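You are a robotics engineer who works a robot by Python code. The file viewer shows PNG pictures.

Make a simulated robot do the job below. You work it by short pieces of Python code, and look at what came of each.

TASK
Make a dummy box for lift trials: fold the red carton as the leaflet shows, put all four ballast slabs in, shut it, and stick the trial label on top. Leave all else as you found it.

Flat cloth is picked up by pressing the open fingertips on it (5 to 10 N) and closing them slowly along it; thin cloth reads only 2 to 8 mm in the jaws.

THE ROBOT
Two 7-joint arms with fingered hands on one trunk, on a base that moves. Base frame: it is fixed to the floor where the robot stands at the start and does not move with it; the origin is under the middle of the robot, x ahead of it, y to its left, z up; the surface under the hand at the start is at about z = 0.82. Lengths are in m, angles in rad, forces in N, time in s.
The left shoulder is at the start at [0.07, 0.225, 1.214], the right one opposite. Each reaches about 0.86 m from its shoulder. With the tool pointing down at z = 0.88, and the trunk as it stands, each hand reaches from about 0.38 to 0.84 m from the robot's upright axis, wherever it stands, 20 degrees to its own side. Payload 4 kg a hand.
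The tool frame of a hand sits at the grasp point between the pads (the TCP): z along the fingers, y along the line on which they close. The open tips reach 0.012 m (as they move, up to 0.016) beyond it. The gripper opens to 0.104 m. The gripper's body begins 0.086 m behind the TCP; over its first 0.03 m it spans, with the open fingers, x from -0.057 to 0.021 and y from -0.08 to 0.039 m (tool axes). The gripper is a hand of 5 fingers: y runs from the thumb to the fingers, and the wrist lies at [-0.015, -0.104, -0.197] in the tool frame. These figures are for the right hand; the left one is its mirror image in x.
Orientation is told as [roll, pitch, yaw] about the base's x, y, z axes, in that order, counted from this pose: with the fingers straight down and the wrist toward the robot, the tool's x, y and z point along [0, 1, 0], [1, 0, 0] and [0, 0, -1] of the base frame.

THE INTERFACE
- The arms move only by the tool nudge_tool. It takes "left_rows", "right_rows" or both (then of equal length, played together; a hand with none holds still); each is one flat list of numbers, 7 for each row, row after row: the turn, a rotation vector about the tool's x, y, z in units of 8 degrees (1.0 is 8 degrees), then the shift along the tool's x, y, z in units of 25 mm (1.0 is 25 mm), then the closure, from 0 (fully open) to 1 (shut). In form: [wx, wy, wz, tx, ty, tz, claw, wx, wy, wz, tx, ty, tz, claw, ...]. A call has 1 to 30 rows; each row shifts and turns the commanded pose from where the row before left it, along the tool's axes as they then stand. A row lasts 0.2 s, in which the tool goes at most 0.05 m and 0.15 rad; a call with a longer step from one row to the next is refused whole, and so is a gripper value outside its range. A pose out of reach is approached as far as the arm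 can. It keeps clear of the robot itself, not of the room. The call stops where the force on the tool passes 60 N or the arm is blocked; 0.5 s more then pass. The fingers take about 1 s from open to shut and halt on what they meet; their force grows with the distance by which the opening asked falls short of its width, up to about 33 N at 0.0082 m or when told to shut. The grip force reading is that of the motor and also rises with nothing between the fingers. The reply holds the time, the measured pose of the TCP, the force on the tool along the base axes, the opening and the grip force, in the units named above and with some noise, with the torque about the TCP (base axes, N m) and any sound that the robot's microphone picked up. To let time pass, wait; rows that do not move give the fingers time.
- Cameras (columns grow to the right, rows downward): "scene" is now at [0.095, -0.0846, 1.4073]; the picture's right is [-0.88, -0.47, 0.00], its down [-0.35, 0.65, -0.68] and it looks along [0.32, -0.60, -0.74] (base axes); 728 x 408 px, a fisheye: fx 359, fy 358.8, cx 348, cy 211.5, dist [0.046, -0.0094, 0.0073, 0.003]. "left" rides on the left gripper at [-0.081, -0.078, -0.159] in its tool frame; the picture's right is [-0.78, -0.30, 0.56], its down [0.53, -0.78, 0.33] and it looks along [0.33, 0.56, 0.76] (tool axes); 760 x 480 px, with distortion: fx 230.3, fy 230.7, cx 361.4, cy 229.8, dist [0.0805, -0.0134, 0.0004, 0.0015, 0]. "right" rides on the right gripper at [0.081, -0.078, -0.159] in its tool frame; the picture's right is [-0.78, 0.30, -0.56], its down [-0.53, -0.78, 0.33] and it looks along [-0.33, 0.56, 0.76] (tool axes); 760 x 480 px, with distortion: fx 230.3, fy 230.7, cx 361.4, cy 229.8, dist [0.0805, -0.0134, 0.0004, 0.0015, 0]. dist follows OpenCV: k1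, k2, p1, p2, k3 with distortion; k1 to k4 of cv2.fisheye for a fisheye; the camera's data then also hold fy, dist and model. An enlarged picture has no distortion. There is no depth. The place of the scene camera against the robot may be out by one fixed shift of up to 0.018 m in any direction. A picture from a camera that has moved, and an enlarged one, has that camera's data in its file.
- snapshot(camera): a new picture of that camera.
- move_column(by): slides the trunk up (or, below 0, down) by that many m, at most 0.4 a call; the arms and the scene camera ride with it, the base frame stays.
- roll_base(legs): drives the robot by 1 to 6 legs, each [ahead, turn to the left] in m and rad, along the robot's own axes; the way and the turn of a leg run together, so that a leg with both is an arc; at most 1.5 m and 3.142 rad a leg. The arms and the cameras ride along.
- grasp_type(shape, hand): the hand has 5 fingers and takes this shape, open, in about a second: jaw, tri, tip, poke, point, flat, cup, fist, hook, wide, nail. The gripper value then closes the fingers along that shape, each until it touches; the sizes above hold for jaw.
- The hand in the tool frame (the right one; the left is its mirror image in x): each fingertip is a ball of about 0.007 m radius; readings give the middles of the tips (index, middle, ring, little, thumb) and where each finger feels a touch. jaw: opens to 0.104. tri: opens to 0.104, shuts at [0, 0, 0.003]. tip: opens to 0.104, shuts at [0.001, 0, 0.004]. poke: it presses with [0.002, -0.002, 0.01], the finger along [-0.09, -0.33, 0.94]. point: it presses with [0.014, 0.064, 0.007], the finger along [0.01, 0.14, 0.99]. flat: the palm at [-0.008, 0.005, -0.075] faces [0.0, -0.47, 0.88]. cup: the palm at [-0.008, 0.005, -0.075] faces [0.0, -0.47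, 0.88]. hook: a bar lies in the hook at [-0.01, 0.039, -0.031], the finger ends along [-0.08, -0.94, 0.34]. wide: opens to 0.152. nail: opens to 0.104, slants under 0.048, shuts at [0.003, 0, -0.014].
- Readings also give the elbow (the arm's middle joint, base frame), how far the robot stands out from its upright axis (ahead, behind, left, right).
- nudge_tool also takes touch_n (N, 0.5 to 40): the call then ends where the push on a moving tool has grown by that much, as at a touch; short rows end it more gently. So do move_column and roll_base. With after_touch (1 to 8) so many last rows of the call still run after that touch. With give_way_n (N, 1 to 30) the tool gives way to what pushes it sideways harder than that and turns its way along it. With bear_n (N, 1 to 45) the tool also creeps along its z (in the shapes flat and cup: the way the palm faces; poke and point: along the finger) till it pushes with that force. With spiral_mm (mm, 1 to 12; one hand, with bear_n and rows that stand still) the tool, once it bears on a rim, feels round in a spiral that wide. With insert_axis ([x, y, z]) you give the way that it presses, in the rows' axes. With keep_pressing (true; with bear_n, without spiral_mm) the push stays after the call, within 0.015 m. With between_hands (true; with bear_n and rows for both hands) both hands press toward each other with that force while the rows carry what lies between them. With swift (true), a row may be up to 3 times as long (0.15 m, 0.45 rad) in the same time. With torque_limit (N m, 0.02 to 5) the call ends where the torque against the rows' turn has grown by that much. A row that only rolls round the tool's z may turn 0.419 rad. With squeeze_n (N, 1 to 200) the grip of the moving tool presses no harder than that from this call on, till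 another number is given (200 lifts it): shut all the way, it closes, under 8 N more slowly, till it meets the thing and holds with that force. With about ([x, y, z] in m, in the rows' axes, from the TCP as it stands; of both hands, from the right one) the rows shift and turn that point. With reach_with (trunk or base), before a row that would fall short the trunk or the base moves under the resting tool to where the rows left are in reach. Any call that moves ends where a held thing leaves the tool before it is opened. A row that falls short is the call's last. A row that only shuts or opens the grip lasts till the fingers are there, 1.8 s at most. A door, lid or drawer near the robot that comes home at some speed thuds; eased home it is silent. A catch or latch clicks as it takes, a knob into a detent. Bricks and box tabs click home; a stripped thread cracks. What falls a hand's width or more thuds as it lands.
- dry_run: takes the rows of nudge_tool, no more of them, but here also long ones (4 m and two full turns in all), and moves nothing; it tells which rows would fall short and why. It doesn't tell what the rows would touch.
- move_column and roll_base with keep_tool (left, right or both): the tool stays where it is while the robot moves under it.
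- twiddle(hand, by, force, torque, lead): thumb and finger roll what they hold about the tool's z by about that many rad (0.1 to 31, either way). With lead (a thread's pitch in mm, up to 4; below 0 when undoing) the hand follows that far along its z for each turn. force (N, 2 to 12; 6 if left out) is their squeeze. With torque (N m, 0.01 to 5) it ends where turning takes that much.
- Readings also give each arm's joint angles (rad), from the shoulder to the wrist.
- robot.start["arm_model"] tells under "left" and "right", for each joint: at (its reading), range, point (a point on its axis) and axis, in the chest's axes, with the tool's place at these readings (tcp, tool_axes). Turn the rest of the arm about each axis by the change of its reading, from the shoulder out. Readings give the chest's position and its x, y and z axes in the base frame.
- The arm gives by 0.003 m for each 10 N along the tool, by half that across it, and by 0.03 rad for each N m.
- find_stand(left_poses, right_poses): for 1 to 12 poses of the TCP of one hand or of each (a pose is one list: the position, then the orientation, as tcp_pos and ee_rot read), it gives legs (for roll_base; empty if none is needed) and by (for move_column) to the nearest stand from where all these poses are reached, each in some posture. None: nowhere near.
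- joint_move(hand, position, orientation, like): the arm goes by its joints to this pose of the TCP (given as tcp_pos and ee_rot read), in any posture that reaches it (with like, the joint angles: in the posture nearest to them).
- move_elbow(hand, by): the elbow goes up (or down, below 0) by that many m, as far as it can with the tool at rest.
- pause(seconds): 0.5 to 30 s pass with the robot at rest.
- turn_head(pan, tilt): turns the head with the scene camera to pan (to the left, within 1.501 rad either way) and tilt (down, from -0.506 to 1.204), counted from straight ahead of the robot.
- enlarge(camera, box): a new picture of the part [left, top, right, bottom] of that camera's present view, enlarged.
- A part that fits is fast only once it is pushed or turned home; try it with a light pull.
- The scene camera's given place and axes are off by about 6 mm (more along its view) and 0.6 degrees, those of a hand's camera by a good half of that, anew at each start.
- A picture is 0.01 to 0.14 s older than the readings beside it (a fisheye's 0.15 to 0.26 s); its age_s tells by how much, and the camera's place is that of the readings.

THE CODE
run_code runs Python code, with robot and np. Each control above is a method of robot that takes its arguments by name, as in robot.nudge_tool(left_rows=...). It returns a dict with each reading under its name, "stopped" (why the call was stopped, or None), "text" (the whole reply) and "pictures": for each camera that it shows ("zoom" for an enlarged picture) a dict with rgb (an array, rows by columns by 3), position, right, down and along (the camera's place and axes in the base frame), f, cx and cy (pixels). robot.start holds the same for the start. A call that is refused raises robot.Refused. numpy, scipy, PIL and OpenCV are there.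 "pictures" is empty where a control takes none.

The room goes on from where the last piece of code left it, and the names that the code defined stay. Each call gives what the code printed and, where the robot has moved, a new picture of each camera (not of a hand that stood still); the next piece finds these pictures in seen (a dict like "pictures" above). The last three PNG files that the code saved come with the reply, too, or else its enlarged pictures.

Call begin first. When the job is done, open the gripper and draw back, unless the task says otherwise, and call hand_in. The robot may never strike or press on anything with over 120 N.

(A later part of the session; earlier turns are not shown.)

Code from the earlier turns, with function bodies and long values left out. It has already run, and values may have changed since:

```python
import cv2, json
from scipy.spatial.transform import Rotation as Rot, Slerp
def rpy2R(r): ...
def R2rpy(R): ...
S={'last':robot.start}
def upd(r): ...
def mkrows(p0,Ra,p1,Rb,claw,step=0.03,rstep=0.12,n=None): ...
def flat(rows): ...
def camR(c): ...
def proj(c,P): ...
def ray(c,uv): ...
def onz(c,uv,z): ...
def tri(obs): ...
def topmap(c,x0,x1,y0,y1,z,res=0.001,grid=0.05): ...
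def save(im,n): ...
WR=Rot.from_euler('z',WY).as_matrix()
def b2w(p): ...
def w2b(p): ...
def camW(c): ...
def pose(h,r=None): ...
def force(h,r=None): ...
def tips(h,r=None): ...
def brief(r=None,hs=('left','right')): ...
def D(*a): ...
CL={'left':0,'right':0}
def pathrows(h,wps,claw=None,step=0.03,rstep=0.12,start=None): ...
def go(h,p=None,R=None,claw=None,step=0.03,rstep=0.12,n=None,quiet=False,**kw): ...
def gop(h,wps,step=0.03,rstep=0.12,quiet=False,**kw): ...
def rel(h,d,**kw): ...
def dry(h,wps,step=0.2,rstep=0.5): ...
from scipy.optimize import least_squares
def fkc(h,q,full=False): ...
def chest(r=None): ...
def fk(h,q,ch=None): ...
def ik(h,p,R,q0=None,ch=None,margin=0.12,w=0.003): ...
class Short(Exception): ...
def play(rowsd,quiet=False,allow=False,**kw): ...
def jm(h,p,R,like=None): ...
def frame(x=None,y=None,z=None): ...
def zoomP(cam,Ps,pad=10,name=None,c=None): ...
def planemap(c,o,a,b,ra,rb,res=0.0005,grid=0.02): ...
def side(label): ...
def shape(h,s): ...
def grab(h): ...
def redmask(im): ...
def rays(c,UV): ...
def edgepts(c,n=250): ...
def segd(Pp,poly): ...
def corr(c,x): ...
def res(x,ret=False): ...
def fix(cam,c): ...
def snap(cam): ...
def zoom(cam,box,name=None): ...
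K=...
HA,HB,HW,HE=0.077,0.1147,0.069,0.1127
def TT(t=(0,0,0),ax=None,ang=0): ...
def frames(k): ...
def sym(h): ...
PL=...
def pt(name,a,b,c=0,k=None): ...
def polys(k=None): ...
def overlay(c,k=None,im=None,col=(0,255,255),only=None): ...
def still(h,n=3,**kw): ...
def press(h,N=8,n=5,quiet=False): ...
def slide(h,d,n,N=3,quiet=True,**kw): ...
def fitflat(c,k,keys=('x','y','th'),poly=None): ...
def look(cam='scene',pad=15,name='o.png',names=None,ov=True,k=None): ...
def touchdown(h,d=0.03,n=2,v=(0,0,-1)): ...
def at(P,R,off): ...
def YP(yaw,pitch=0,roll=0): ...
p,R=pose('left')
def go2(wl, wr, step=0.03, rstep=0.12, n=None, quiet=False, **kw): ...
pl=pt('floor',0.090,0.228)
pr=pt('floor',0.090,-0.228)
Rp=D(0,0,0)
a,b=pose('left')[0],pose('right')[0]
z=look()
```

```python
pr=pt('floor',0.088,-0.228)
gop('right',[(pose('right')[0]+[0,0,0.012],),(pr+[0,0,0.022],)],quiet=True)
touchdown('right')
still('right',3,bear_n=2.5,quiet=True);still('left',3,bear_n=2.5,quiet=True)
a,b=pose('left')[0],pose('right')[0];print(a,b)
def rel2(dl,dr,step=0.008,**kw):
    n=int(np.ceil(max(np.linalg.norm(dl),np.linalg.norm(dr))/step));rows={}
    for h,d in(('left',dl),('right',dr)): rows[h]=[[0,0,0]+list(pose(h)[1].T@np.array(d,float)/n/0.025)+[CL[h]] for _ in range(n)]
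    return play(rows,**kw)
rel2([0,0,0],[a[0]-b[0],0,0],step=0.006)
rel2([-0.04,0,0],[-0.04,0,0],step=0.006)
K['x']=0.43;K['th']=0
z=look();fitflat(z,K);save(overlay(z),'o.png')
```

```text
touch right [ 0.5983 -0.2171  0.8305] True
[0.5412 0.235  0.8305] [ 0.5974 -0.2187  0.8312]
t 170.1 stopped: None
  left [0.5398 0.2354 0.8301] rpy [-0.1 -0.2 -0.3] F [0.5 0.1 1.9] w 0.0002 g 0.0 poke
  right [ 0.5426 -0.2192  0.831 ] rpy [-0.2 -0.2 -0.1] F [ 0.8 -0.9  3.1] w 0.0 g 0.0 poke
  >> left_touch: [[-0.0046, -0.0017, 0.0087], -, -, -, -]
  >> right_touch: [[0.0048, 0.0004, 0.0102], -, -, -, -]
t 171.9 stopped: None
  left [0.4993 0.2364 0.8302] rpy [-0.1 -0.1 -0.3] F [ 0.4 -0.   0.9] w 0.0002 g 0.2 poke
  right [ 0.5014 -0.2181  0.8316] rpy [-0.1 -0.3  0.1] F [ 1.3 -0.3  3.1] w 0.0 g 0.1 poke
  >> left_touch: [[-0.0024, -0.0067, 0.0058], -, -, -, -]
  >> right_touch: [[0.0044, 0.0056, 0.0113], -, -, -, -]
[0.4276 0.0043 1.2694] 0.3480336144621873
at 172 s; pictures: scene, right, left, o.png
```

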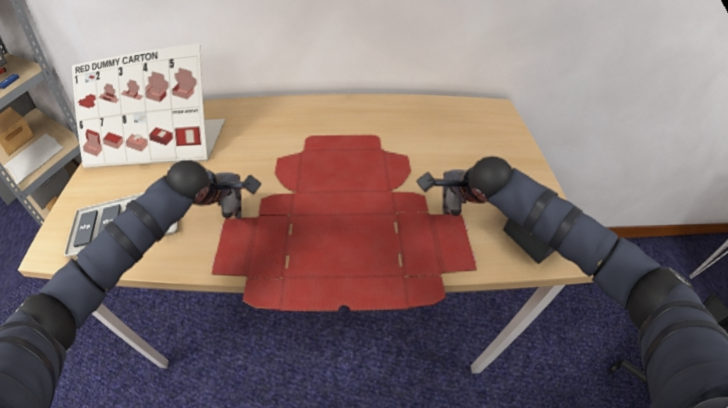

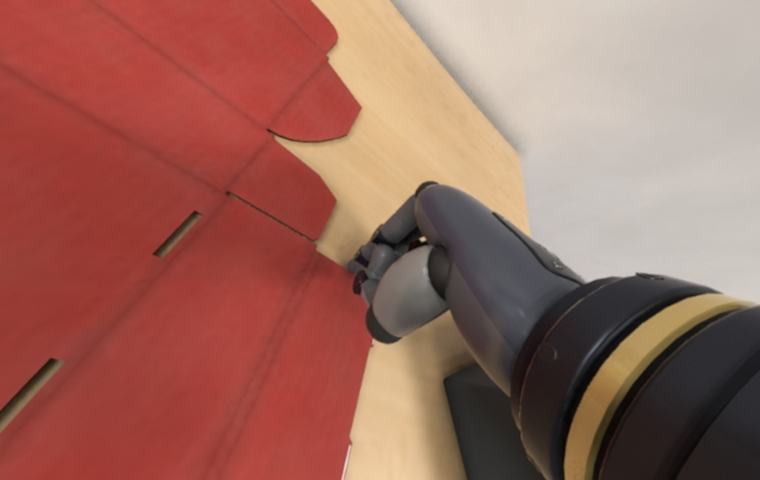

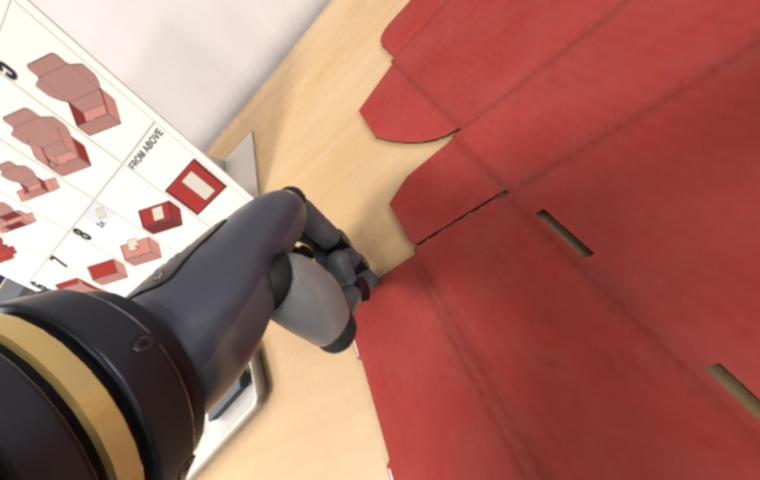

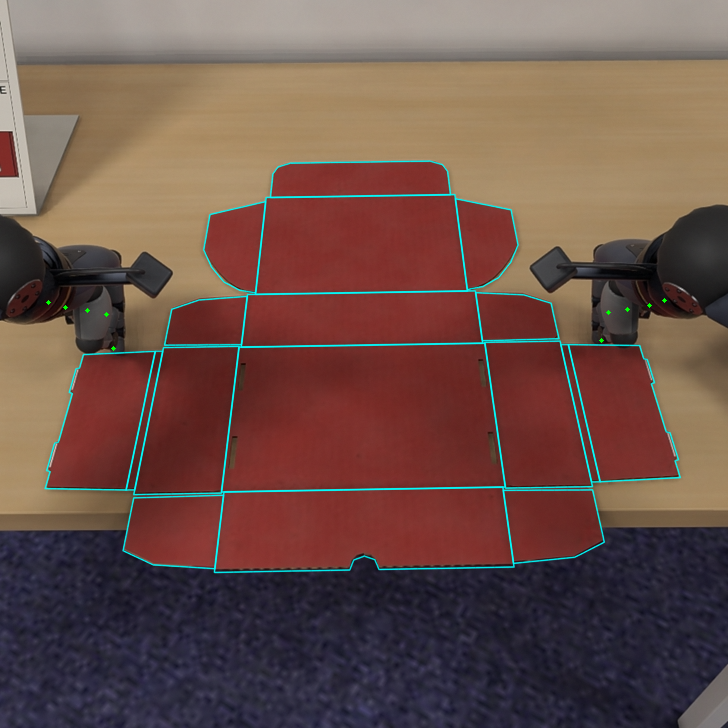

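```python
rel2([0.003,0,0.10],[0.003,0,0.10],step=0.025,quiet=True)
shape('left','jaw');shape('right','nail')
P=pt('floor',0.035,0.055)
gop('left',[([P[0],P[1],0.93],D(0,0,-90),0.4),([P[0],P[1],0.842],)],quiet=True)
touchdown('left');press('left',18,6)
TH={'right':np.array([0.001,-0.0313,-0.0146]),'left':np.array([-0.001,-0.0313,-0.0146])}
def wallpt(name,ang,a,b,c):
    k=dict(K);k[name]=ang;return pt(name,a,b,c,k)
RN=D(0,-24,0)
P0=wallpt('F',0,-0.057,-0.07,-0.0115);print(P0)
wps=[(at(P0+[-0.03,0,0.12],RN,TH['right']),RN,0.55),(at(P0+[-0.03,0,0],RN,TH['right']),),(at(P0,RN,TH['right']),)]
dry('right',wps)
```

```text
touch left [0.462  0.0606 0.8352] True
t 182.4 stopped: None
  left [0.4621 0.0601 0.8347] rpy [  0.2  -0.6 -90. ] F [-1.3  1.7 18.3] w 0.0619 g 0.2 jaw
  >> left_mean force: [-0.31, 1.55, 14.28]
  >> left_still pressing with: 18
  >> left_touch: [[-0.0089, 0.0426, 0.0123], [0.0074, 0.0372, 0.0122], -, -, [-0.0041, -0.0442, 0.011]]
  >> right_mean force: [0.07, -0.24, 0.05]
[ 0.2951 -0.0686  0.8095]
every row is in reach
right fingertips at the last pose, as now bent (base frame): [[0.44, -0.161, 0.829], [0.368, -0.139, 0.85], [0.356, -0.151, 0.856], [0.348, -0.159, 0.862], [0.342, -0.118, 0.783]]
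at 182 s; pictures: scene, right, left
```

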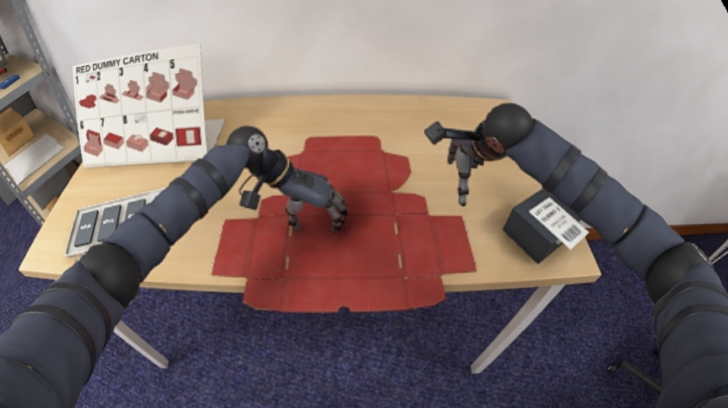

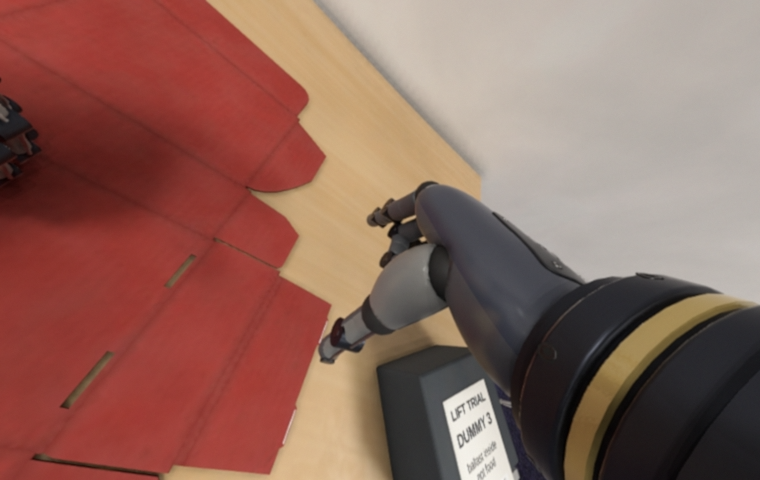

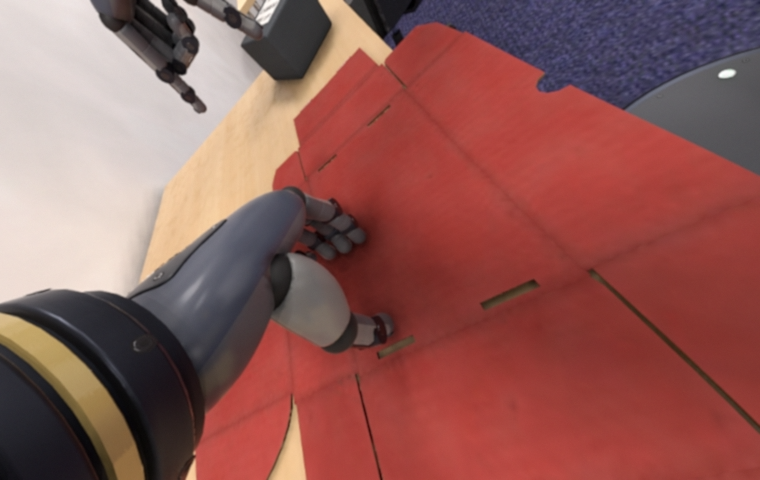

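```python
def brief(r=None,hs=('left','right')):
    r=r or S['last']
    if r['stopped']: print('stopped:',r['stopped'][:90])
    for h in hs:
        p,R=pose(h,r)
        print(' ',h,p,'rpy',np.degrees(R2rpy(R)).round(1),'F',force(h,r).round(1),'w',r[h+'_width'],r[h+'_shape'],'touch',r.get(h+'_touch'))
    notes(r)
def notes(r):
    for l in r['text'].split('\n'):
        k=l.split(':')[0]
        if k not in robot.start and not any(s in l for s in('joints allow','pictures','_touch','mean force','still pressing','stopped in row')): print('  >>',l)
def meanF(h,s=0.6):
    r=upd(robot.pause(seconds=s));notes(r);return (WR.T@np.array(r[h+'_mean force'])).round(2)
gop('right',wps[:1],quiet=True);gop('right',wps[1:],step=0.015);print(tips('right')[[0,4]])
for a in (10,20,30,45):
    go('right',at(wallpt('F',a,-0.057,-0.07,-0.0085),RN,TH['right']),RN,step=0.005,quiet=True);print(a,tips('right')[4],meanF('right'),S['last'].get('right_touch'))
K['F']=45;z=look()
```

```text
right [ 0.326  -0.07    0.8084] rpy [ -0.1 -24.   -0.2] F [ 0.7 -1.2  0.5] w 0.0466 nail touch None
[[ 0.348  -0.0691  0.8342]
 [ 0.292  -0.068   0.8099]]
10 [ 0.2938 -0.0692  0.8193] [-1.26 -0.59 -3.  ] [None, None, None, None, [0.0014, -0.0295, -0.0189]]
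20 [ 0.2982 -0.0702  0.8321] [-1.08 -1.4  -4.49] [None, None, None, None, [-0.0004, -0.0288, -0.0182]]
30 [ 0.298  -0.0693  0.8425] [-0.61 -2.02 -4.33] [None, None, None, None, [0.0005, -0.0277, -0.0188]]
45 [ 0.3031 -0.0694  0.8535] [-4.15 -2.75 -4.43] [None, None, None, None, [0.0012, -0.0256, -0.0188]]
at 195 s; pictures: scene, right, left, o.png
```

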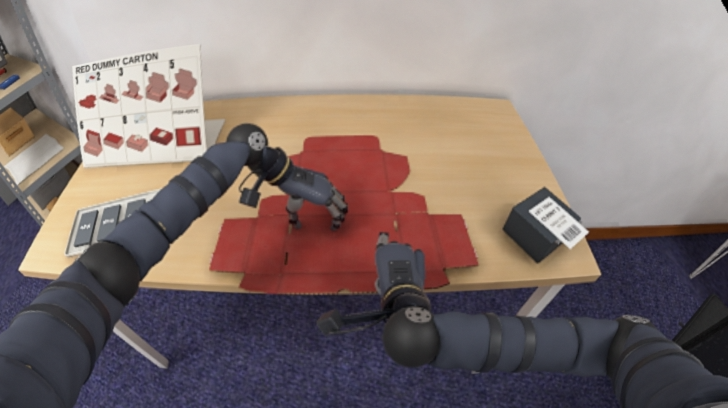

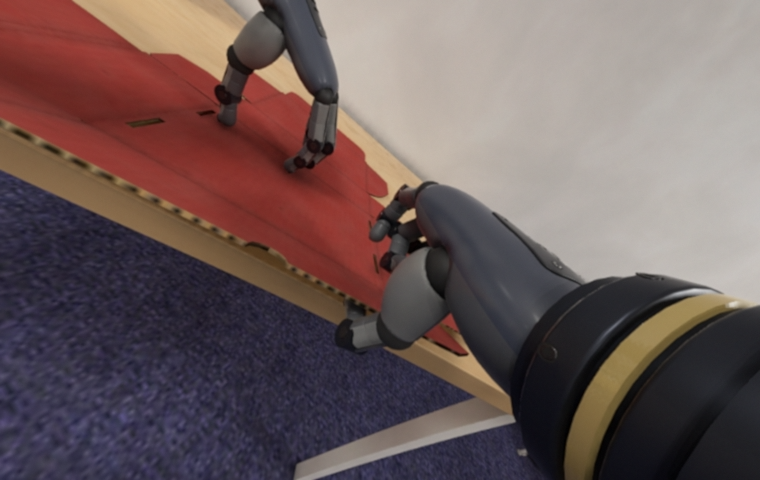

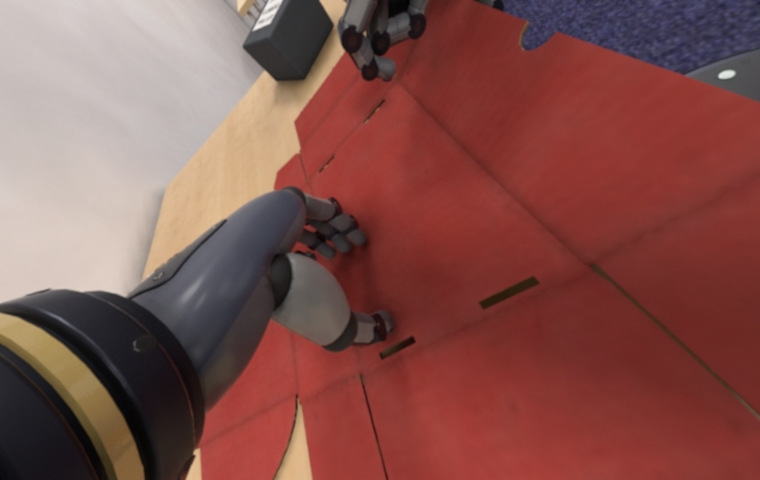

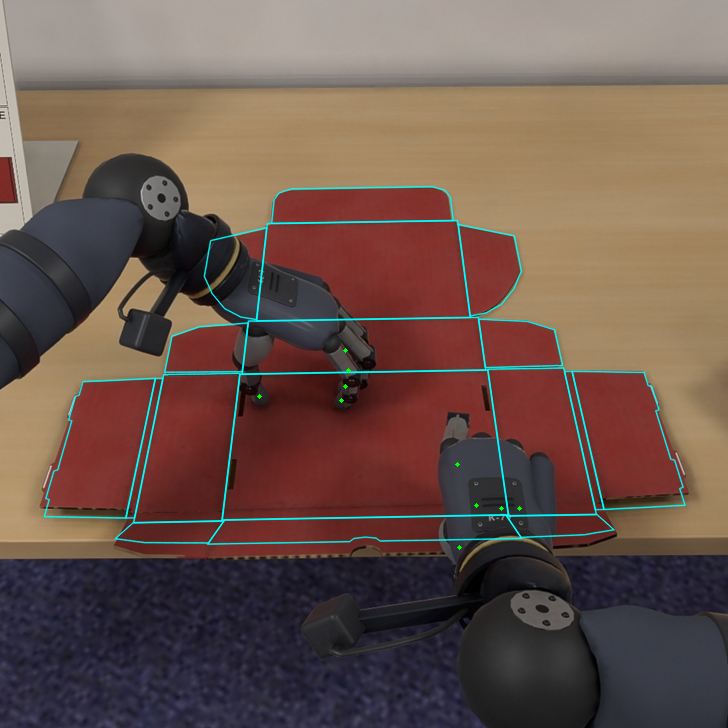

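```python
for a in (30,15,0):
    go('right',at(wallpt('F',a,-0.057,-0.07,-0.0105),RN,TH['right']),RN,step=0.005,quiet=True);print(a,tips('right')[4],meanF('right'),S['last'].get('right_touch'))
K['F']=0
rel('left',[0,0,0.012],quiet=True)
P=pt('floor',-0.008,0.055)
go('left',[P[0],P[1],0.843],D(0,0,-90),quiet=True);touchdown('left');press('left',25,7)
z=look();zl=look('left',names=['F'],name='l.png');zr=look('right',names=['F'],name='r.png')
```

```text
30 [ 0.3008 -0.0677  0.8399] [-0.93 -1.09 -4.43] [None, None, None, None, [0.0006, -0.0265, -0.0184]]
15 [ 0.2912 -0.0695  0.826 ] [ 0.13 -0.03 -1.73] [None, None, None, None, [0.0012, -0.0273, -0.0198]]
0 [ 0.295  -0.0672  0.8096] [0.16 0.17 0.27] None
touch left [0.4184 0.0581 0.8352] True
  left [0.4198 0.0576 0.8356] rpy [  0.3  -0.3 -90. ] F [-2.5  3.9 26.2] w 0.0626 jaw touch [[-0.0097, 0.04, 0.0113], [0.0083, 0.0384, 0.0121], None, None, [-0.0035, -0.0453, 0.011]]
at 206 s; pictures: scene, right, left, o.png, l.png, r.png
```

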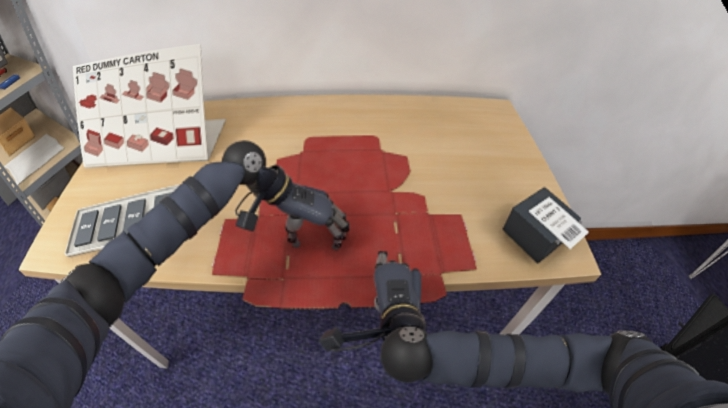

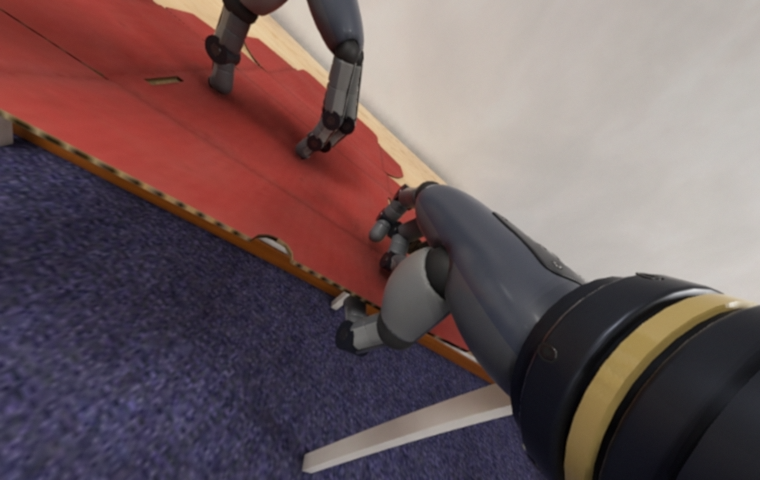

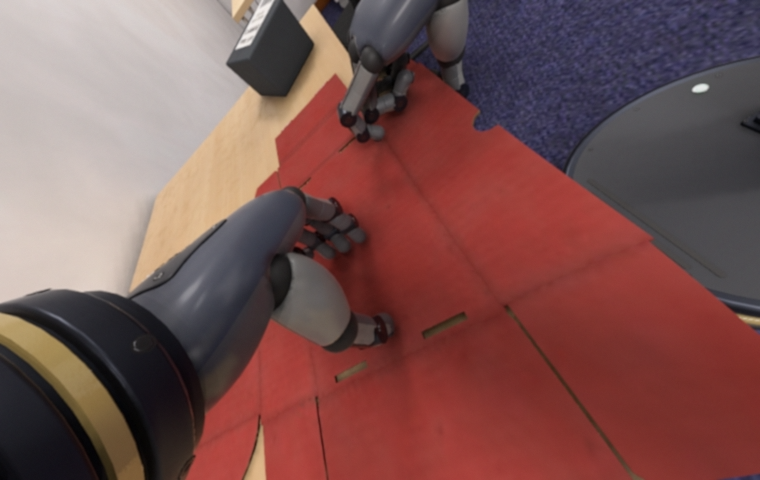

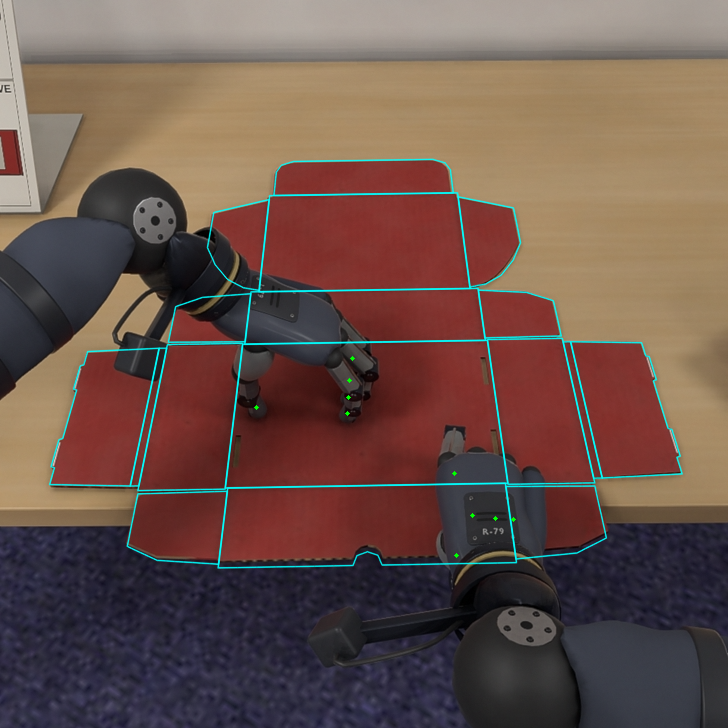

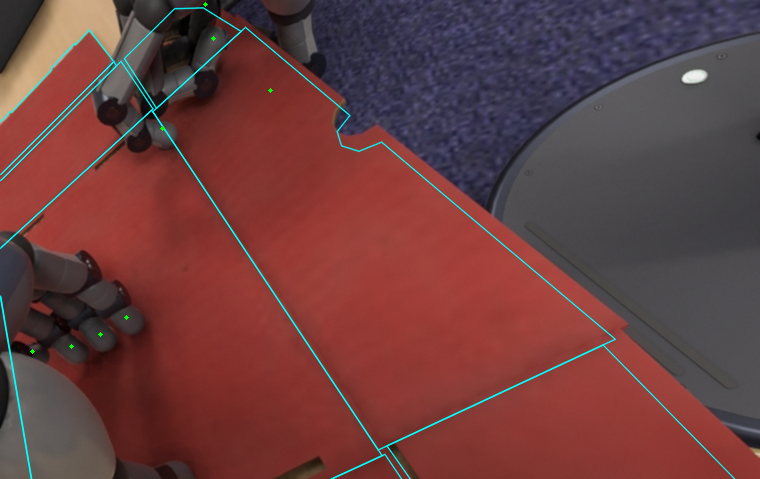

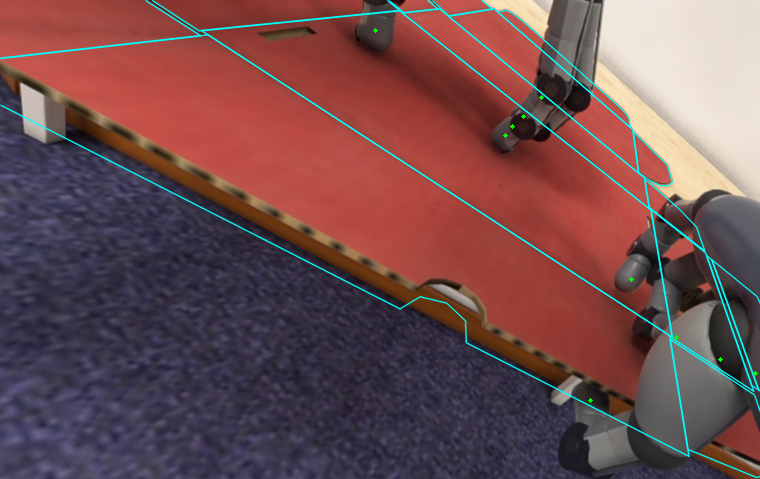

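```python
bb=-0.042
go('right',at(wallpt('F',0,-0.057,bb,-0.0105),RN,TH['right']),RN,step=0.01,quiet=True)
for a0,a1 in ((0,30),(30,60),(60,90),(90,115)):
    gop('right',[(at(wallpt('F',a,-0.057,bb,-0.0085),RN,TH['right']),RN) for a in np.arange(a0+5,a1+1,5)],step=0.008,quiet=True);print(a1,tips('right')[4],meanF('right'),S['last'].get('right_touch'))
K['F']=115;z=look();zl=look('left',names=['F'],name='l.png')
```

```text
30 [ 0.298  -0.0417  0.8386] [-1.14 -1.36 -4.78] [None, None, None, None, [0.0003, -0.0266, -0.0176]]
60 [ 0.3173 -0.0393  0.8674] [-3.03 -0.59 -3.91] [None, None, None, None, [0.0008, -0.0259, -0.015]]
90 [ 0.3405 -0.0397  0.8807] [-4.    0.96 -1.6 ] [None, None, None, None, [-0.0017, -0.0255, -0.0052]]
115 [ 0.3682 -0.0386  0.8769] [-4.05 -0.51 -0.02] [None, None, None, None, [-0.003, -0.0264, -0.0058]]
at 217 s; pictures: scene, right, o.png, l.png
```

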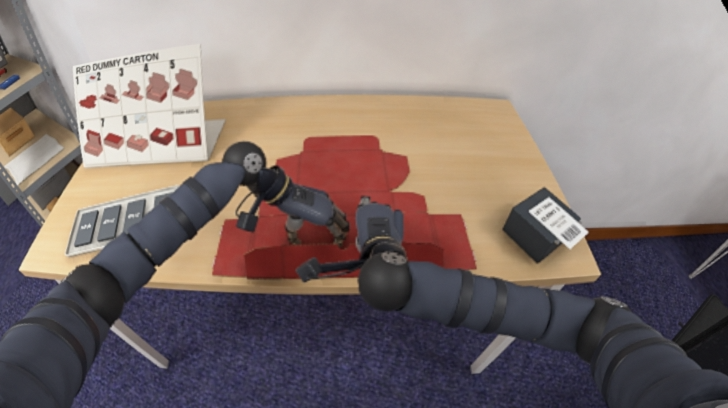

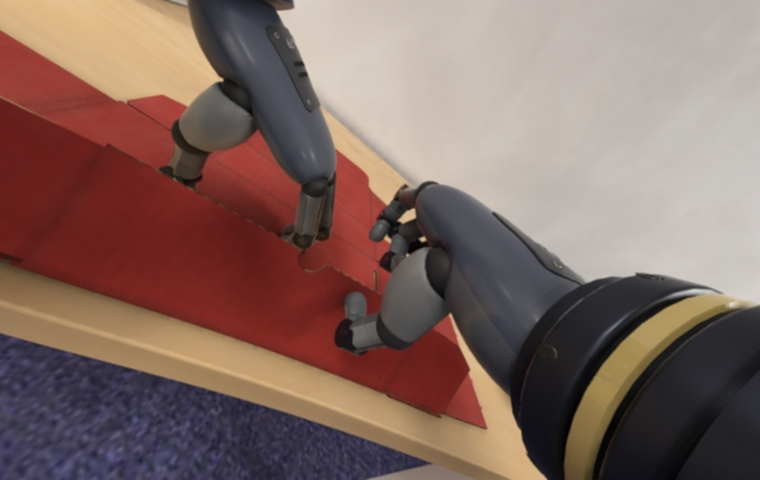

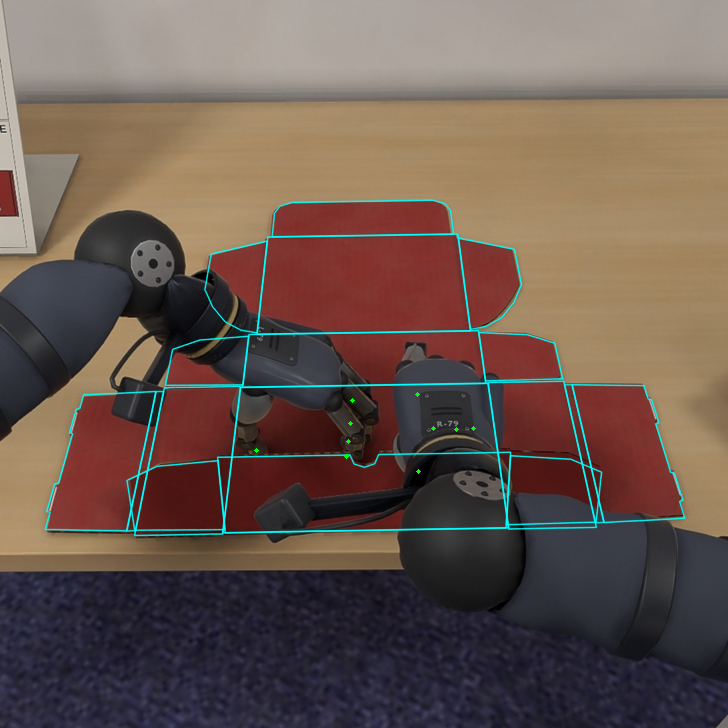

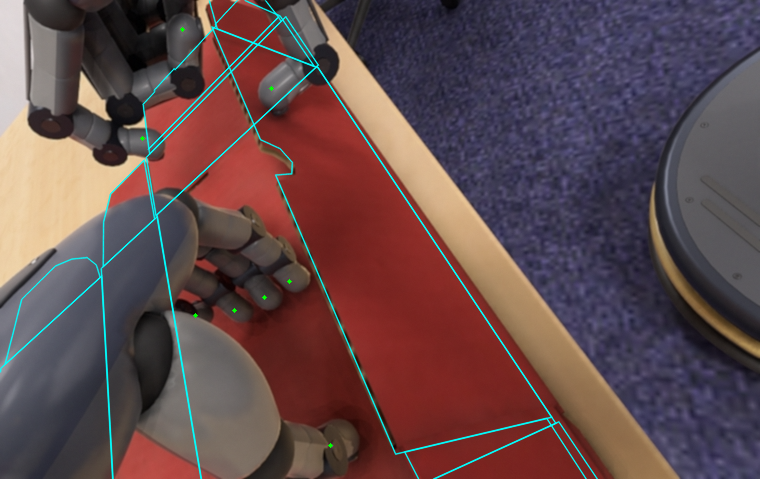

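```python
gop('right',[(at(wallpt('F',a,-0.057,bb,-0.0085),RN,TH['right']),RN) for a in np.arange(110,59,-10)],step=0.008,quiet=True)
print(meanF('right',1.0))
K['F']=90;z=look();zl=look('left',names=['F'],name='l.png')
```

```text
[-0.17 -0.14  0.59]
at 221 s; pictures: scene, right, o.png, l.png
```

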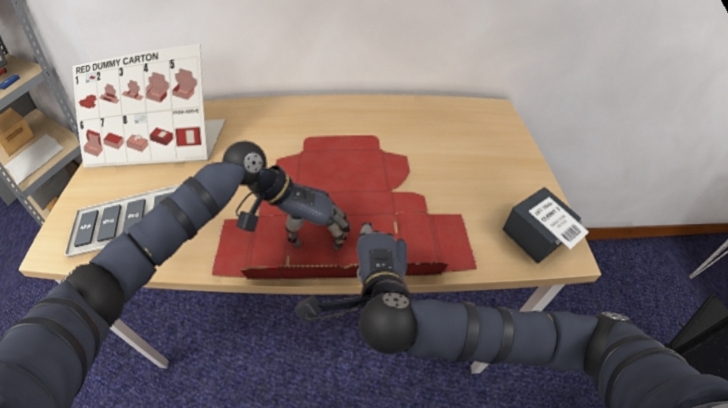

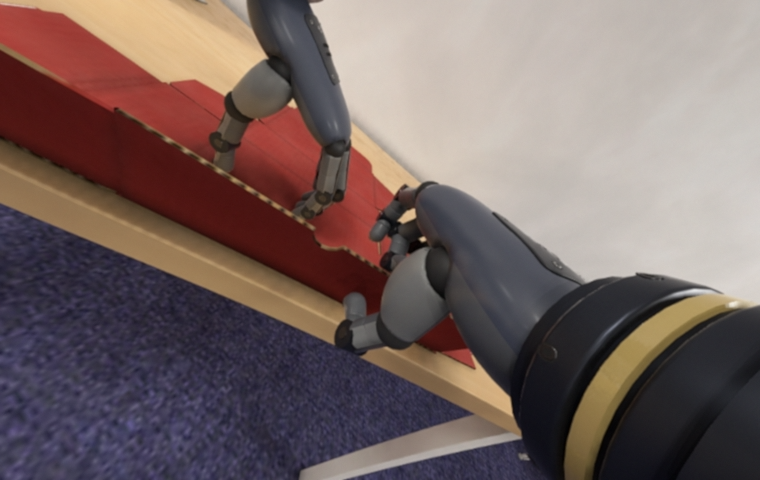

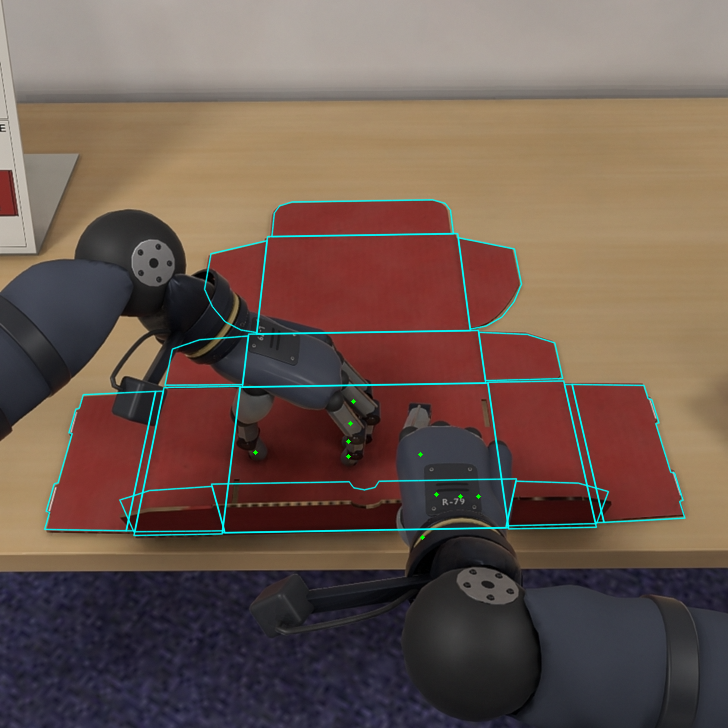

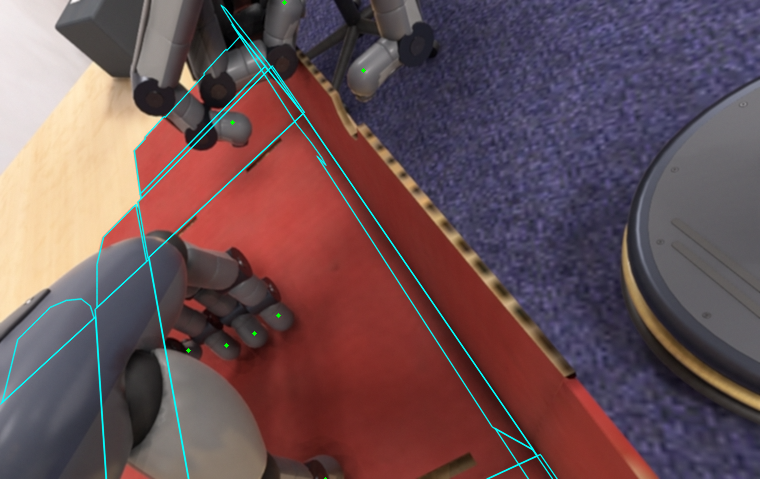

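```python
def fit(obs,keys,k=None,apply=True):
    k=k or K
    def f(x):
        kk=dict(k);kk.update(zip(keys,x));fr=frames(kk)
        return np.concatenate([proj(c,(fr[n]@[a,b,0,1])[:3])-np.array(uv) for c,n,(a,b),uv in obs])
    s=least_squares(f,[k.get(q,0) for q in keys],x_scale=[0.01 if q in('x','y','dz') else 5 for q in keys])
    print({q:round(float(v),4) for q,v in zip(keys,s.x)},'res',s.fun.round(1))
    if apply: k.update({q:float(v) for q,v in zip(keys,s.x)})
fit([(zl,'F',(-HW,HE),(571,374)),(z,'F',(-HW,HE),(214,505))],['F'])
upd(robot.pause(seconds=20));zl=look('left',names=['F'],name='l.png')
```

```text
{'F': 75.2879} res [ 5.2 12.2 -5.3  0.6]
at 241 s; pictures: scene, l.png
```

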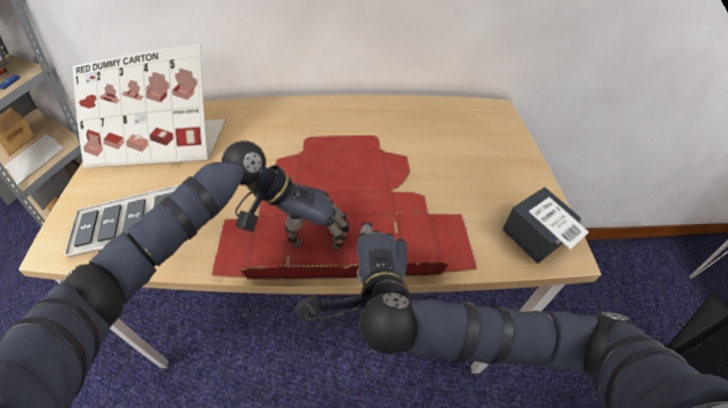

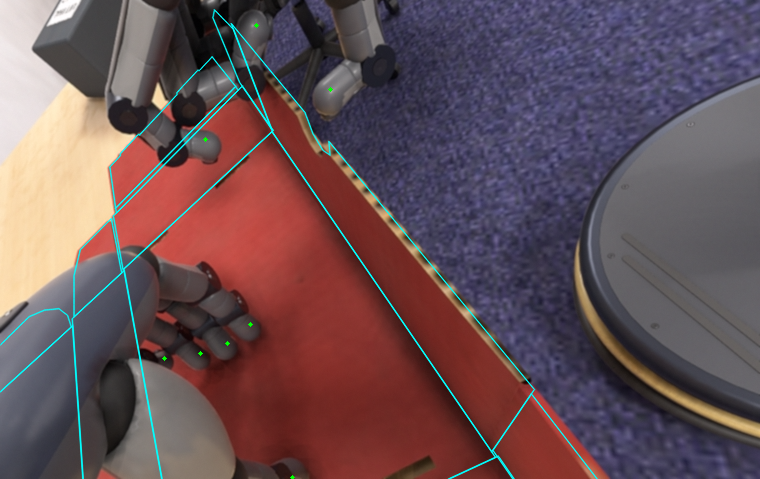

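```python
rel('left',[0,0,0.012],quiet=True)
P=pt('floor',0.008,0.055)
go('left',[P[0],P[1],0.843],D(0,0,-90),quiet=True);touchdown('left');press('left',25,7,quiet=True)
def arcF(a0,a1,da=5): 
    return [(at(wallpt('F',a,-0.057,bb,-0.0085),RN,TH['right']),RN) for a in np.linspace(a0,a1,int(abs(a1-a0)/da)+2)]
gop('right',arcF(65,132),step=0.008,quiet=True);print(tips('right')[4],meanF('right'))
K['F']=132;zl0=look('left',names=['F'],name='l0.png')
gop('right',arcF(125,70,10),step=0.008,quiet=True);print(meanF('right',1))
K['F']=90;zl=look('left',names=['F'],name='l.png');z=look()
```

```text
touch left [0.4347 0.06   0.8344] True
[ 0.381  -0.0368  0.8703] [-6.37 -1.09 -0.08]
[ 0.1  -0.21 -0.16]
at 253 s; pictures: scene, right, left, l0.png, l.png, o.png
```

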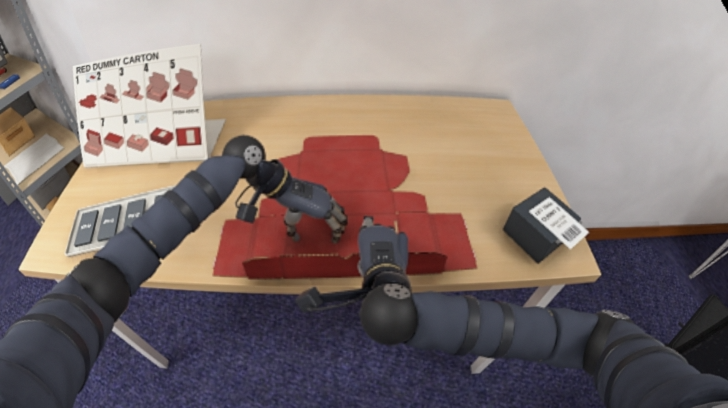

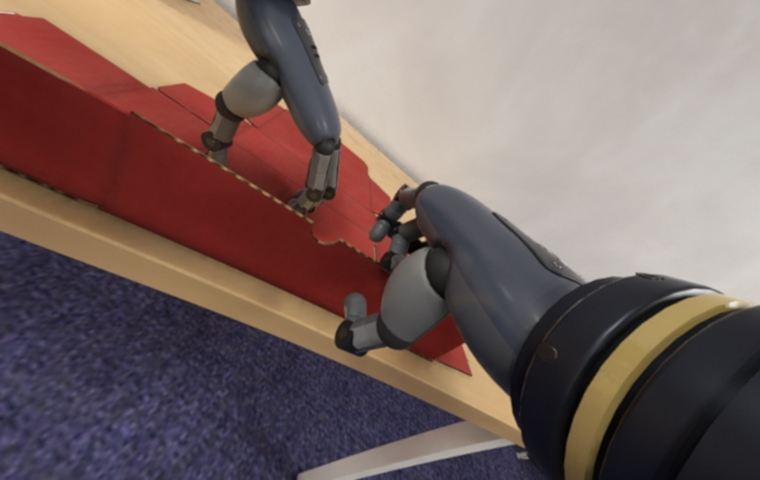

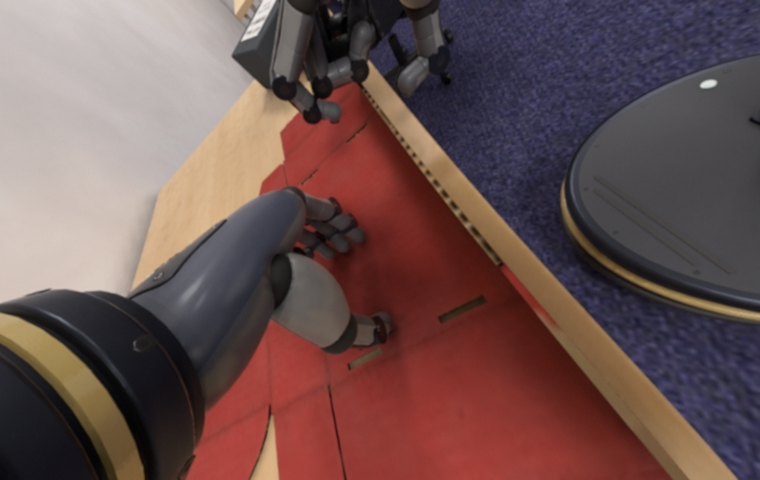

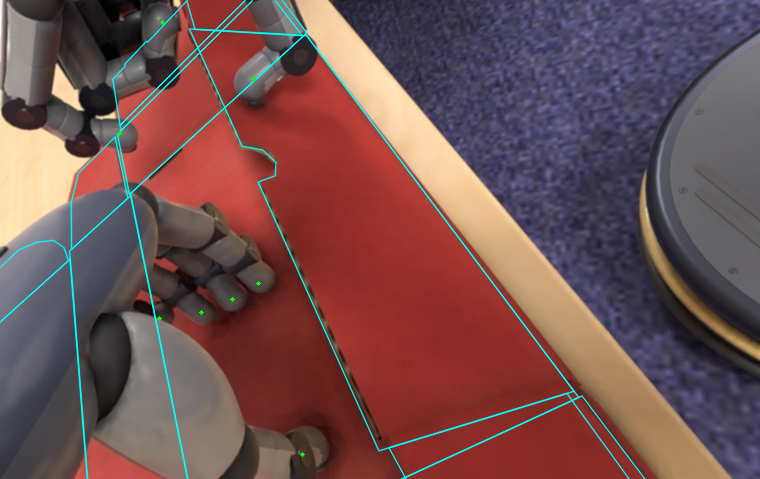

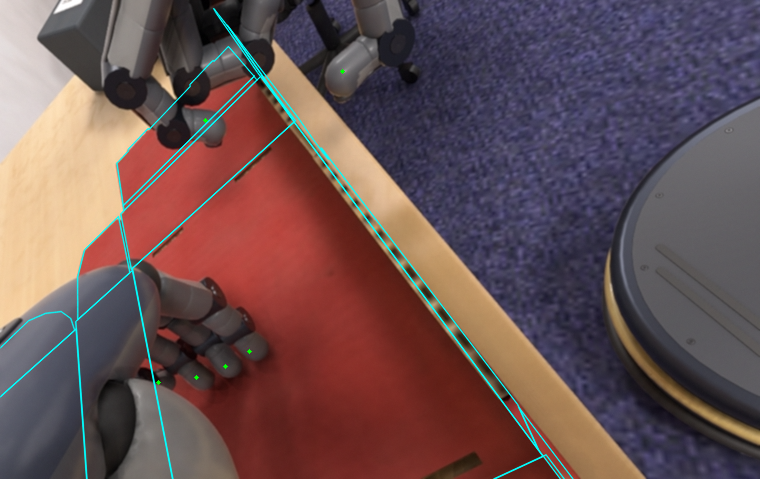

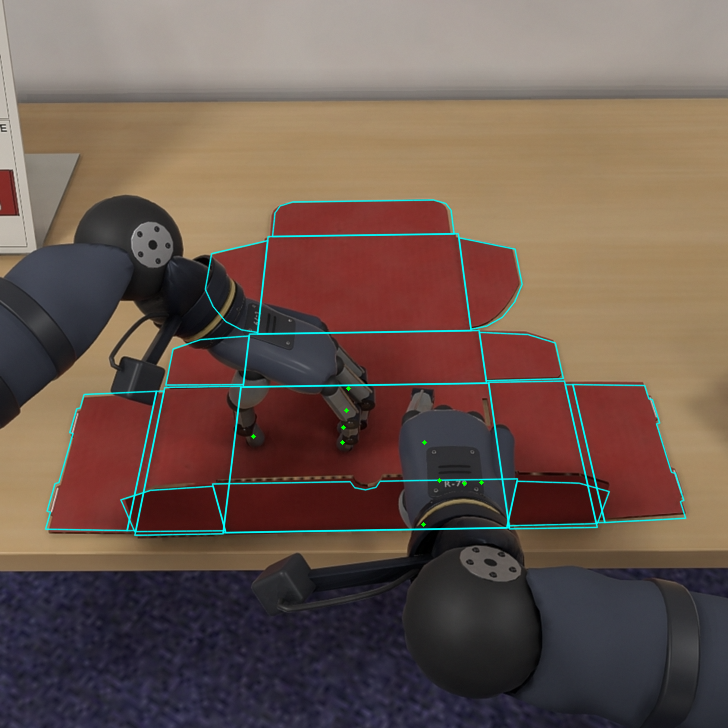

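```python
K['F']=91;K['x']+=0.0005
def chain(pts,r,ds=0.007):
    out=[];pts=np.array(pts,float);r=np.broadcast_to(r,len(pts))
    for i in range(len(pts)-1):
        n=max(1,int(np.ceil(np.linalg.norm(pts[i+1]-pts[i])/ds)))
        for t in np.arange(n)/n: out.append(np.r_[pts[i]+(pts[i+1]-pts[i])*t,r[i]+(r[i+1]-r[i])*t])
    out.append(np.r_[pts[-1],r[-1]]);return np.array(out)
MCP=np.array([[8,33,-80],[-11,36,-78],[-30,31,-80],[-48,22,-85]])/1000
CURL=[[[-10,33,-29],[-10,4,-31],[-9,-4,-47]],[[-28,28,-35],[-26,0,-39],[-25,-7,-55]],[[-44,22,-45],[-40,-1,-47],[-36,-8,-62]]]
SH={ # index, middle, ring, little: PIP, DIP, tip ; thumb: MCP, IP, tip   (mm, right hand)
 ('nail',0.55):[[[4,58,-43],[2,47,-19],[1,31,-13.4]]]+CURL+[[[2,-43,-54],[1,-53,-23],[1,-31.3,-14.6]]],
 ('nail',0.95):[[[5,45,-36],[4,28,-15],[4,10,-13]]]+CURL+[[[2,-45,-54],[3,-32,-22],[3,-11,-15]]],
 ('poke',0):[[[4,17,-35],[2,9,-11],[0.3,4.2,4.8]]]+CURL+[[[8,-43,-52],[12,-21,-27],[13,1,-39]]],
 ('point',0):[[[11,54,-42],[13,62,-17],[14.2,65.4,-1.3]]]+CURL+[[[12,-16,-53],[17,10,-30],[19,33,-26]]],
 ('tip',0):[[[3,44,-36],[1,52,-12],[-1,57,3]]]+CURL+[[[2,-45,-53],[1,-56,-21],[0,-59,2]]],
 ('tip',1):[[[4,26,-33],[2,17,-9],[0,6.5,4]]]+CURL+[[[2,-31,-49],[1,-20,-17],[0,-7.5,3]]],
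 ('jaw',0):[[[7,45,-37],[6,54,-12],[6,59,3]],[[-11,63,-41],[-11,65,-12],[-11,59,4]],[[-29,58,-43],[-28,63,-16],[-28,60,0]],[[-45,48,-55],[-44,56,-35],[-43,57,-19]],[[2,-45,-53],[1,-58,-21],[0,-60,2]]],
 ('jaw',0.5):[[[7,44,-36],[6,41,-11],[5.4,33.3,3.8]],[[-11,54,-35],[-11,48,-8],[-11,34,3.5]],[[-29,48,-38],[-28,44,-12],[-27,34.4,0]],[[-45,38,-48],[-44,39,-27],[-43,35,-12]],[[2,-43,-53],[1,-43,-18],[0,-33,3]]],
 ('jaw',1):[[[7,26,-34],[6,17,-11],[6,7,4]],[[-11,36,-30],[-11,23,-7],[-11,7,4]],[[-29,30,-35],[-28,20,-11],[-27,8,0]],[[-45,22,-46],[-44,16,-26],[-42,10,-12]],[[2,-30,-50],[1,-19,-17],[0,-8,3]]],
 ('flat',0):[[[10,66,-50],[11,83,-32],[11.6,93,-19.5]],[[-11,72,-46],[-11,91,-27],[-11,102,-14.5]],[[-31,65,-50],[-32,83,-32],[-32,94,-19]],[[-52,48,-58],[-54,61,-43],[-55,70,-31]],[[24,12,-77],[36,38,-59],[44,55,-46]]],
 ('hook',0):[[[8,65,-46],[8,52,-22],[7.7,35.3,-13.4]],[[-11,68,-42],[-11,57,-16],[-10.6,40.5,-7.8]],[[-30,63,-46],[-29,51,-22],[-29,34.3,-13.6]],[[-48,50,-58],[-47,40,-38],[-47,24.4,-29.7]],[[26,11,-75],[40,36,-57],[48.5,51.7,-43]]],
 ('wide',0):[[[7,68,-53],[6,79,-31],[5.6,81,-14]],[[-11,76,-57],[-11,84,-30],[-11,82,-13]],[[-29,70,-57],[-28,79,-31],[-27,78,-14]],[[-47,55,-66],[-46,70,-50],[-46,75.5,-35]],[[4,-45,-53],[5,-68,-29],[6,-77.6,-10]]]}
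def joints(s,c):
    ks=sorted(k[1] for k in SH if k[0]==s);A=np.array([SH[(s,k)] for k in ks],float)/1000
    if len(ks)==1: return A[0]
    c=np.clip(c,ks[0],ks[-1]);i=min(np.searchsorted(ks,c,'right')-1,len(ks)-2);t=(c-ks[i])/(ks[i+1]-ks[i]);return A[i]*(1-t)+A[i+1]*t
_HC={}
def handsph(h,s,c=0):
    key=(h,s,round(c,2))
    if key in _HC: return _HC[key]
    J=joints(s,c);parts=[]
    for i,n in enumerate(('index','middle','ring','little')):
        parts.append((n,chain([MCP[i],J[i][0],J[i][1]],[0.010,0.009,0.008])));parts.append((n+'T',chain([J[i][1],J[i][2]],[0.008,0.007])[1:]))
        parts.append(('palm',chain([MCP[i]+[0,-0.008,-0.004],[0.7*MCP[i][0]-0.005,-0.045,-0.12]],[0.013,0.019],0.012)))
    parts.append(('thenar',chain([[0.003,-0.028,-0.095],(J[4][0]+[0.003,-0.028,-0.095])/2,J[4][0]],[0.015,0.016,0.012])))
    parts.append(('thumb',chain([J[4][0],J[4][1]],[0.010,0.009])));parts.append(('thumbT',chain([J[4][1],J[4][2]],[0.008,0.0072])[1:]))
    parts.append(('wrist',chain([[-0.015,-0.068,-0.148],[-0.015,-0.104,-0.197]],[0.036,0.045],0.015)))
    parts.append(('cam',chain([[0.02,-0.092,-0.182],[0.085,-0.088,-0.175]],[0.01,0.012],0.012)));parts.append(('cam',np.array([[0.085,-0.085,-0.169,0.024]])))
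    Sp=np.vstack([p for n,p in parts]);nm=np.array(sum([[n]*len(p) for n,p in parts],[]))
    if h=='left': Sp=Sp*[-1,1,1,1]
    _HC[key]=(Sp,nm);return Sp,nm
def tipoff(h,s,i=0,c=0): return joints(s,c)[i][2]*([-1,1,1] if h=='left' else 1)
def world(h,s,c,p,R,q=None,ch=None):
    Sp,nm=handsph(h,s,c);W_=np.c_[Sp[:,:3]@R.T+p,Sp[:,3]]
    if q is not None:
        pts=fk(h,q,ch)[2];A=chain([pts[5],pts[3],pts[1]],[0.04,0.05,0.05],0.03)[1:];W_=np.vstack([W_,A]);nm=np.r_[nm,['arm']*len(A)]
    return W_,nm
def polyd(Pl,poly):
    A=poly;d=np.roll(poly,-1,0)-A;Q=Pl[:,None,:2]-A
    t=np.clip((Q*d).sum(-1)/np.maximum((d*d).sum(-1),1e-12),0,1);e=np.linalg.norm(Q-t[...,None]*d,axis=-1).min(1)
    B=A+d;y=Pl[:,1:2];cr=((A[:,1]>y)!=(B[:,1]>y))&(Pl[:,0:1]<A[:,0]+(y-A[:,1])*d[:,0]/np.where(d[:,1]==0,1e-12,d[:,1]))
    return np.hypot(np.where(cr.sum(1)%2==1,0,e),Pl[:,2])
def boxd(P,c,hs,yaw=0):
    Q=np.abs((P-c)@Rot.from_euler('z',yaw,degrees=True).as_matrix())-hs;return np.linalg.norm(np.maximum(Q,0),axis=1)+np.minimum(Q.max(1),0)
OBS={'table':([0.672,0.11,0.805],[0.34,0.65,0.015],0.7),'printer':([0.41,-0.41,0.86],[0.09,0.06,0.045],0),'leaflet':([0.80,0.52,0.95],[0.07,0.22,0.14],0)}
def clear(Wn,k=None,other=None,skip=(),top=3,fr=None):
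    W_,nm=Wn;fr=fr or frames(k or K);out=[]
    def add(d,what):
        d=d.copy()
        for a,b in skip:
            if b=='*' or b==what: d[nm==a]=9
        i=d.argmin();out.append((round(float(d[i])*1000,1),str(nm[i]),what))
    for n,pl in PL.items():
        M=fr[n];add(polyd((W_[:,:3]-M[:3,3])@M[:3,:3],pl)-W_[:,3]-0.0013,n)
    for n,(c,hs,yw) in OBS.items(): add(boxd(W_[:,:3],np.array(c),np.array(hs),yw)-W_[:,3],n)
    if other is not None:
        O=other[0];add((np.linalg.norm(W_[:,None,:3]-O[None,:,:3],axis=-1)-O[None,:,3]).min(1)-W_[:,3],'other')
    out.sort();return out[:top]
def now(h):
    r=S['last'];return world(h,r[h+'_shape'],CL[h],*pose(h),r[h+'_joint angles'])
def drawS(c,Wn,im,col=(255,255,0)):
    W_=Wn[0];uv=proj(c,W_[:,:3]);dd=np.linalg.norm(W_[:,:3]-c['position'],axis=1)
    for u,d,r in zip(uv,dd,W_[:,3]):
        if np.isfinite(u).all() and np.abs(u).max()<4000: cv2.circle(im,tuple(u.astype(int)),int(r/d*c['f']),col,1)
    return im
im=z['rgb'].copy();drawS(z,now('left'),im);drawS(z,now('right'),im);save(im,'o.png')
print(clear(now('left'),other=now('right')),clear(now('right')))
cs=snap('scene');print([onz(cs,u,0.82).round(3) for u in[(503,228),(538,262)]],[onz(cs,u,0.82).round(3) for u in[(205,160),(82,166),(224,120),(179,186),(176,233),(66,254)]])
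```

```text
[(1.0, 'indexT', 'floor'), (3.3, 'indexT', 'table'), (13.5, 'thumbT', 'OL')] [(1.6, 'middle', 'F'), (29.7, 'little', 'EFR'), (44.7, 'thumbT', 'table')]
[array([ 0.468, -0.339,  0.82 ]), array([ 0.377, -0.395,  0.82 ])] [array([0.695, 0.372, 0.82 ]), array([0.697, 0.795, 0.82 ]), array([0.879, 0.369, 0.82 ]), array([0.599, 0.415, 0.82 ]), array([0.452, 0.372, 0.82 ]), array([0.381, 0.659, 0.82 ])]
at 253 s; pictures: o.png
```

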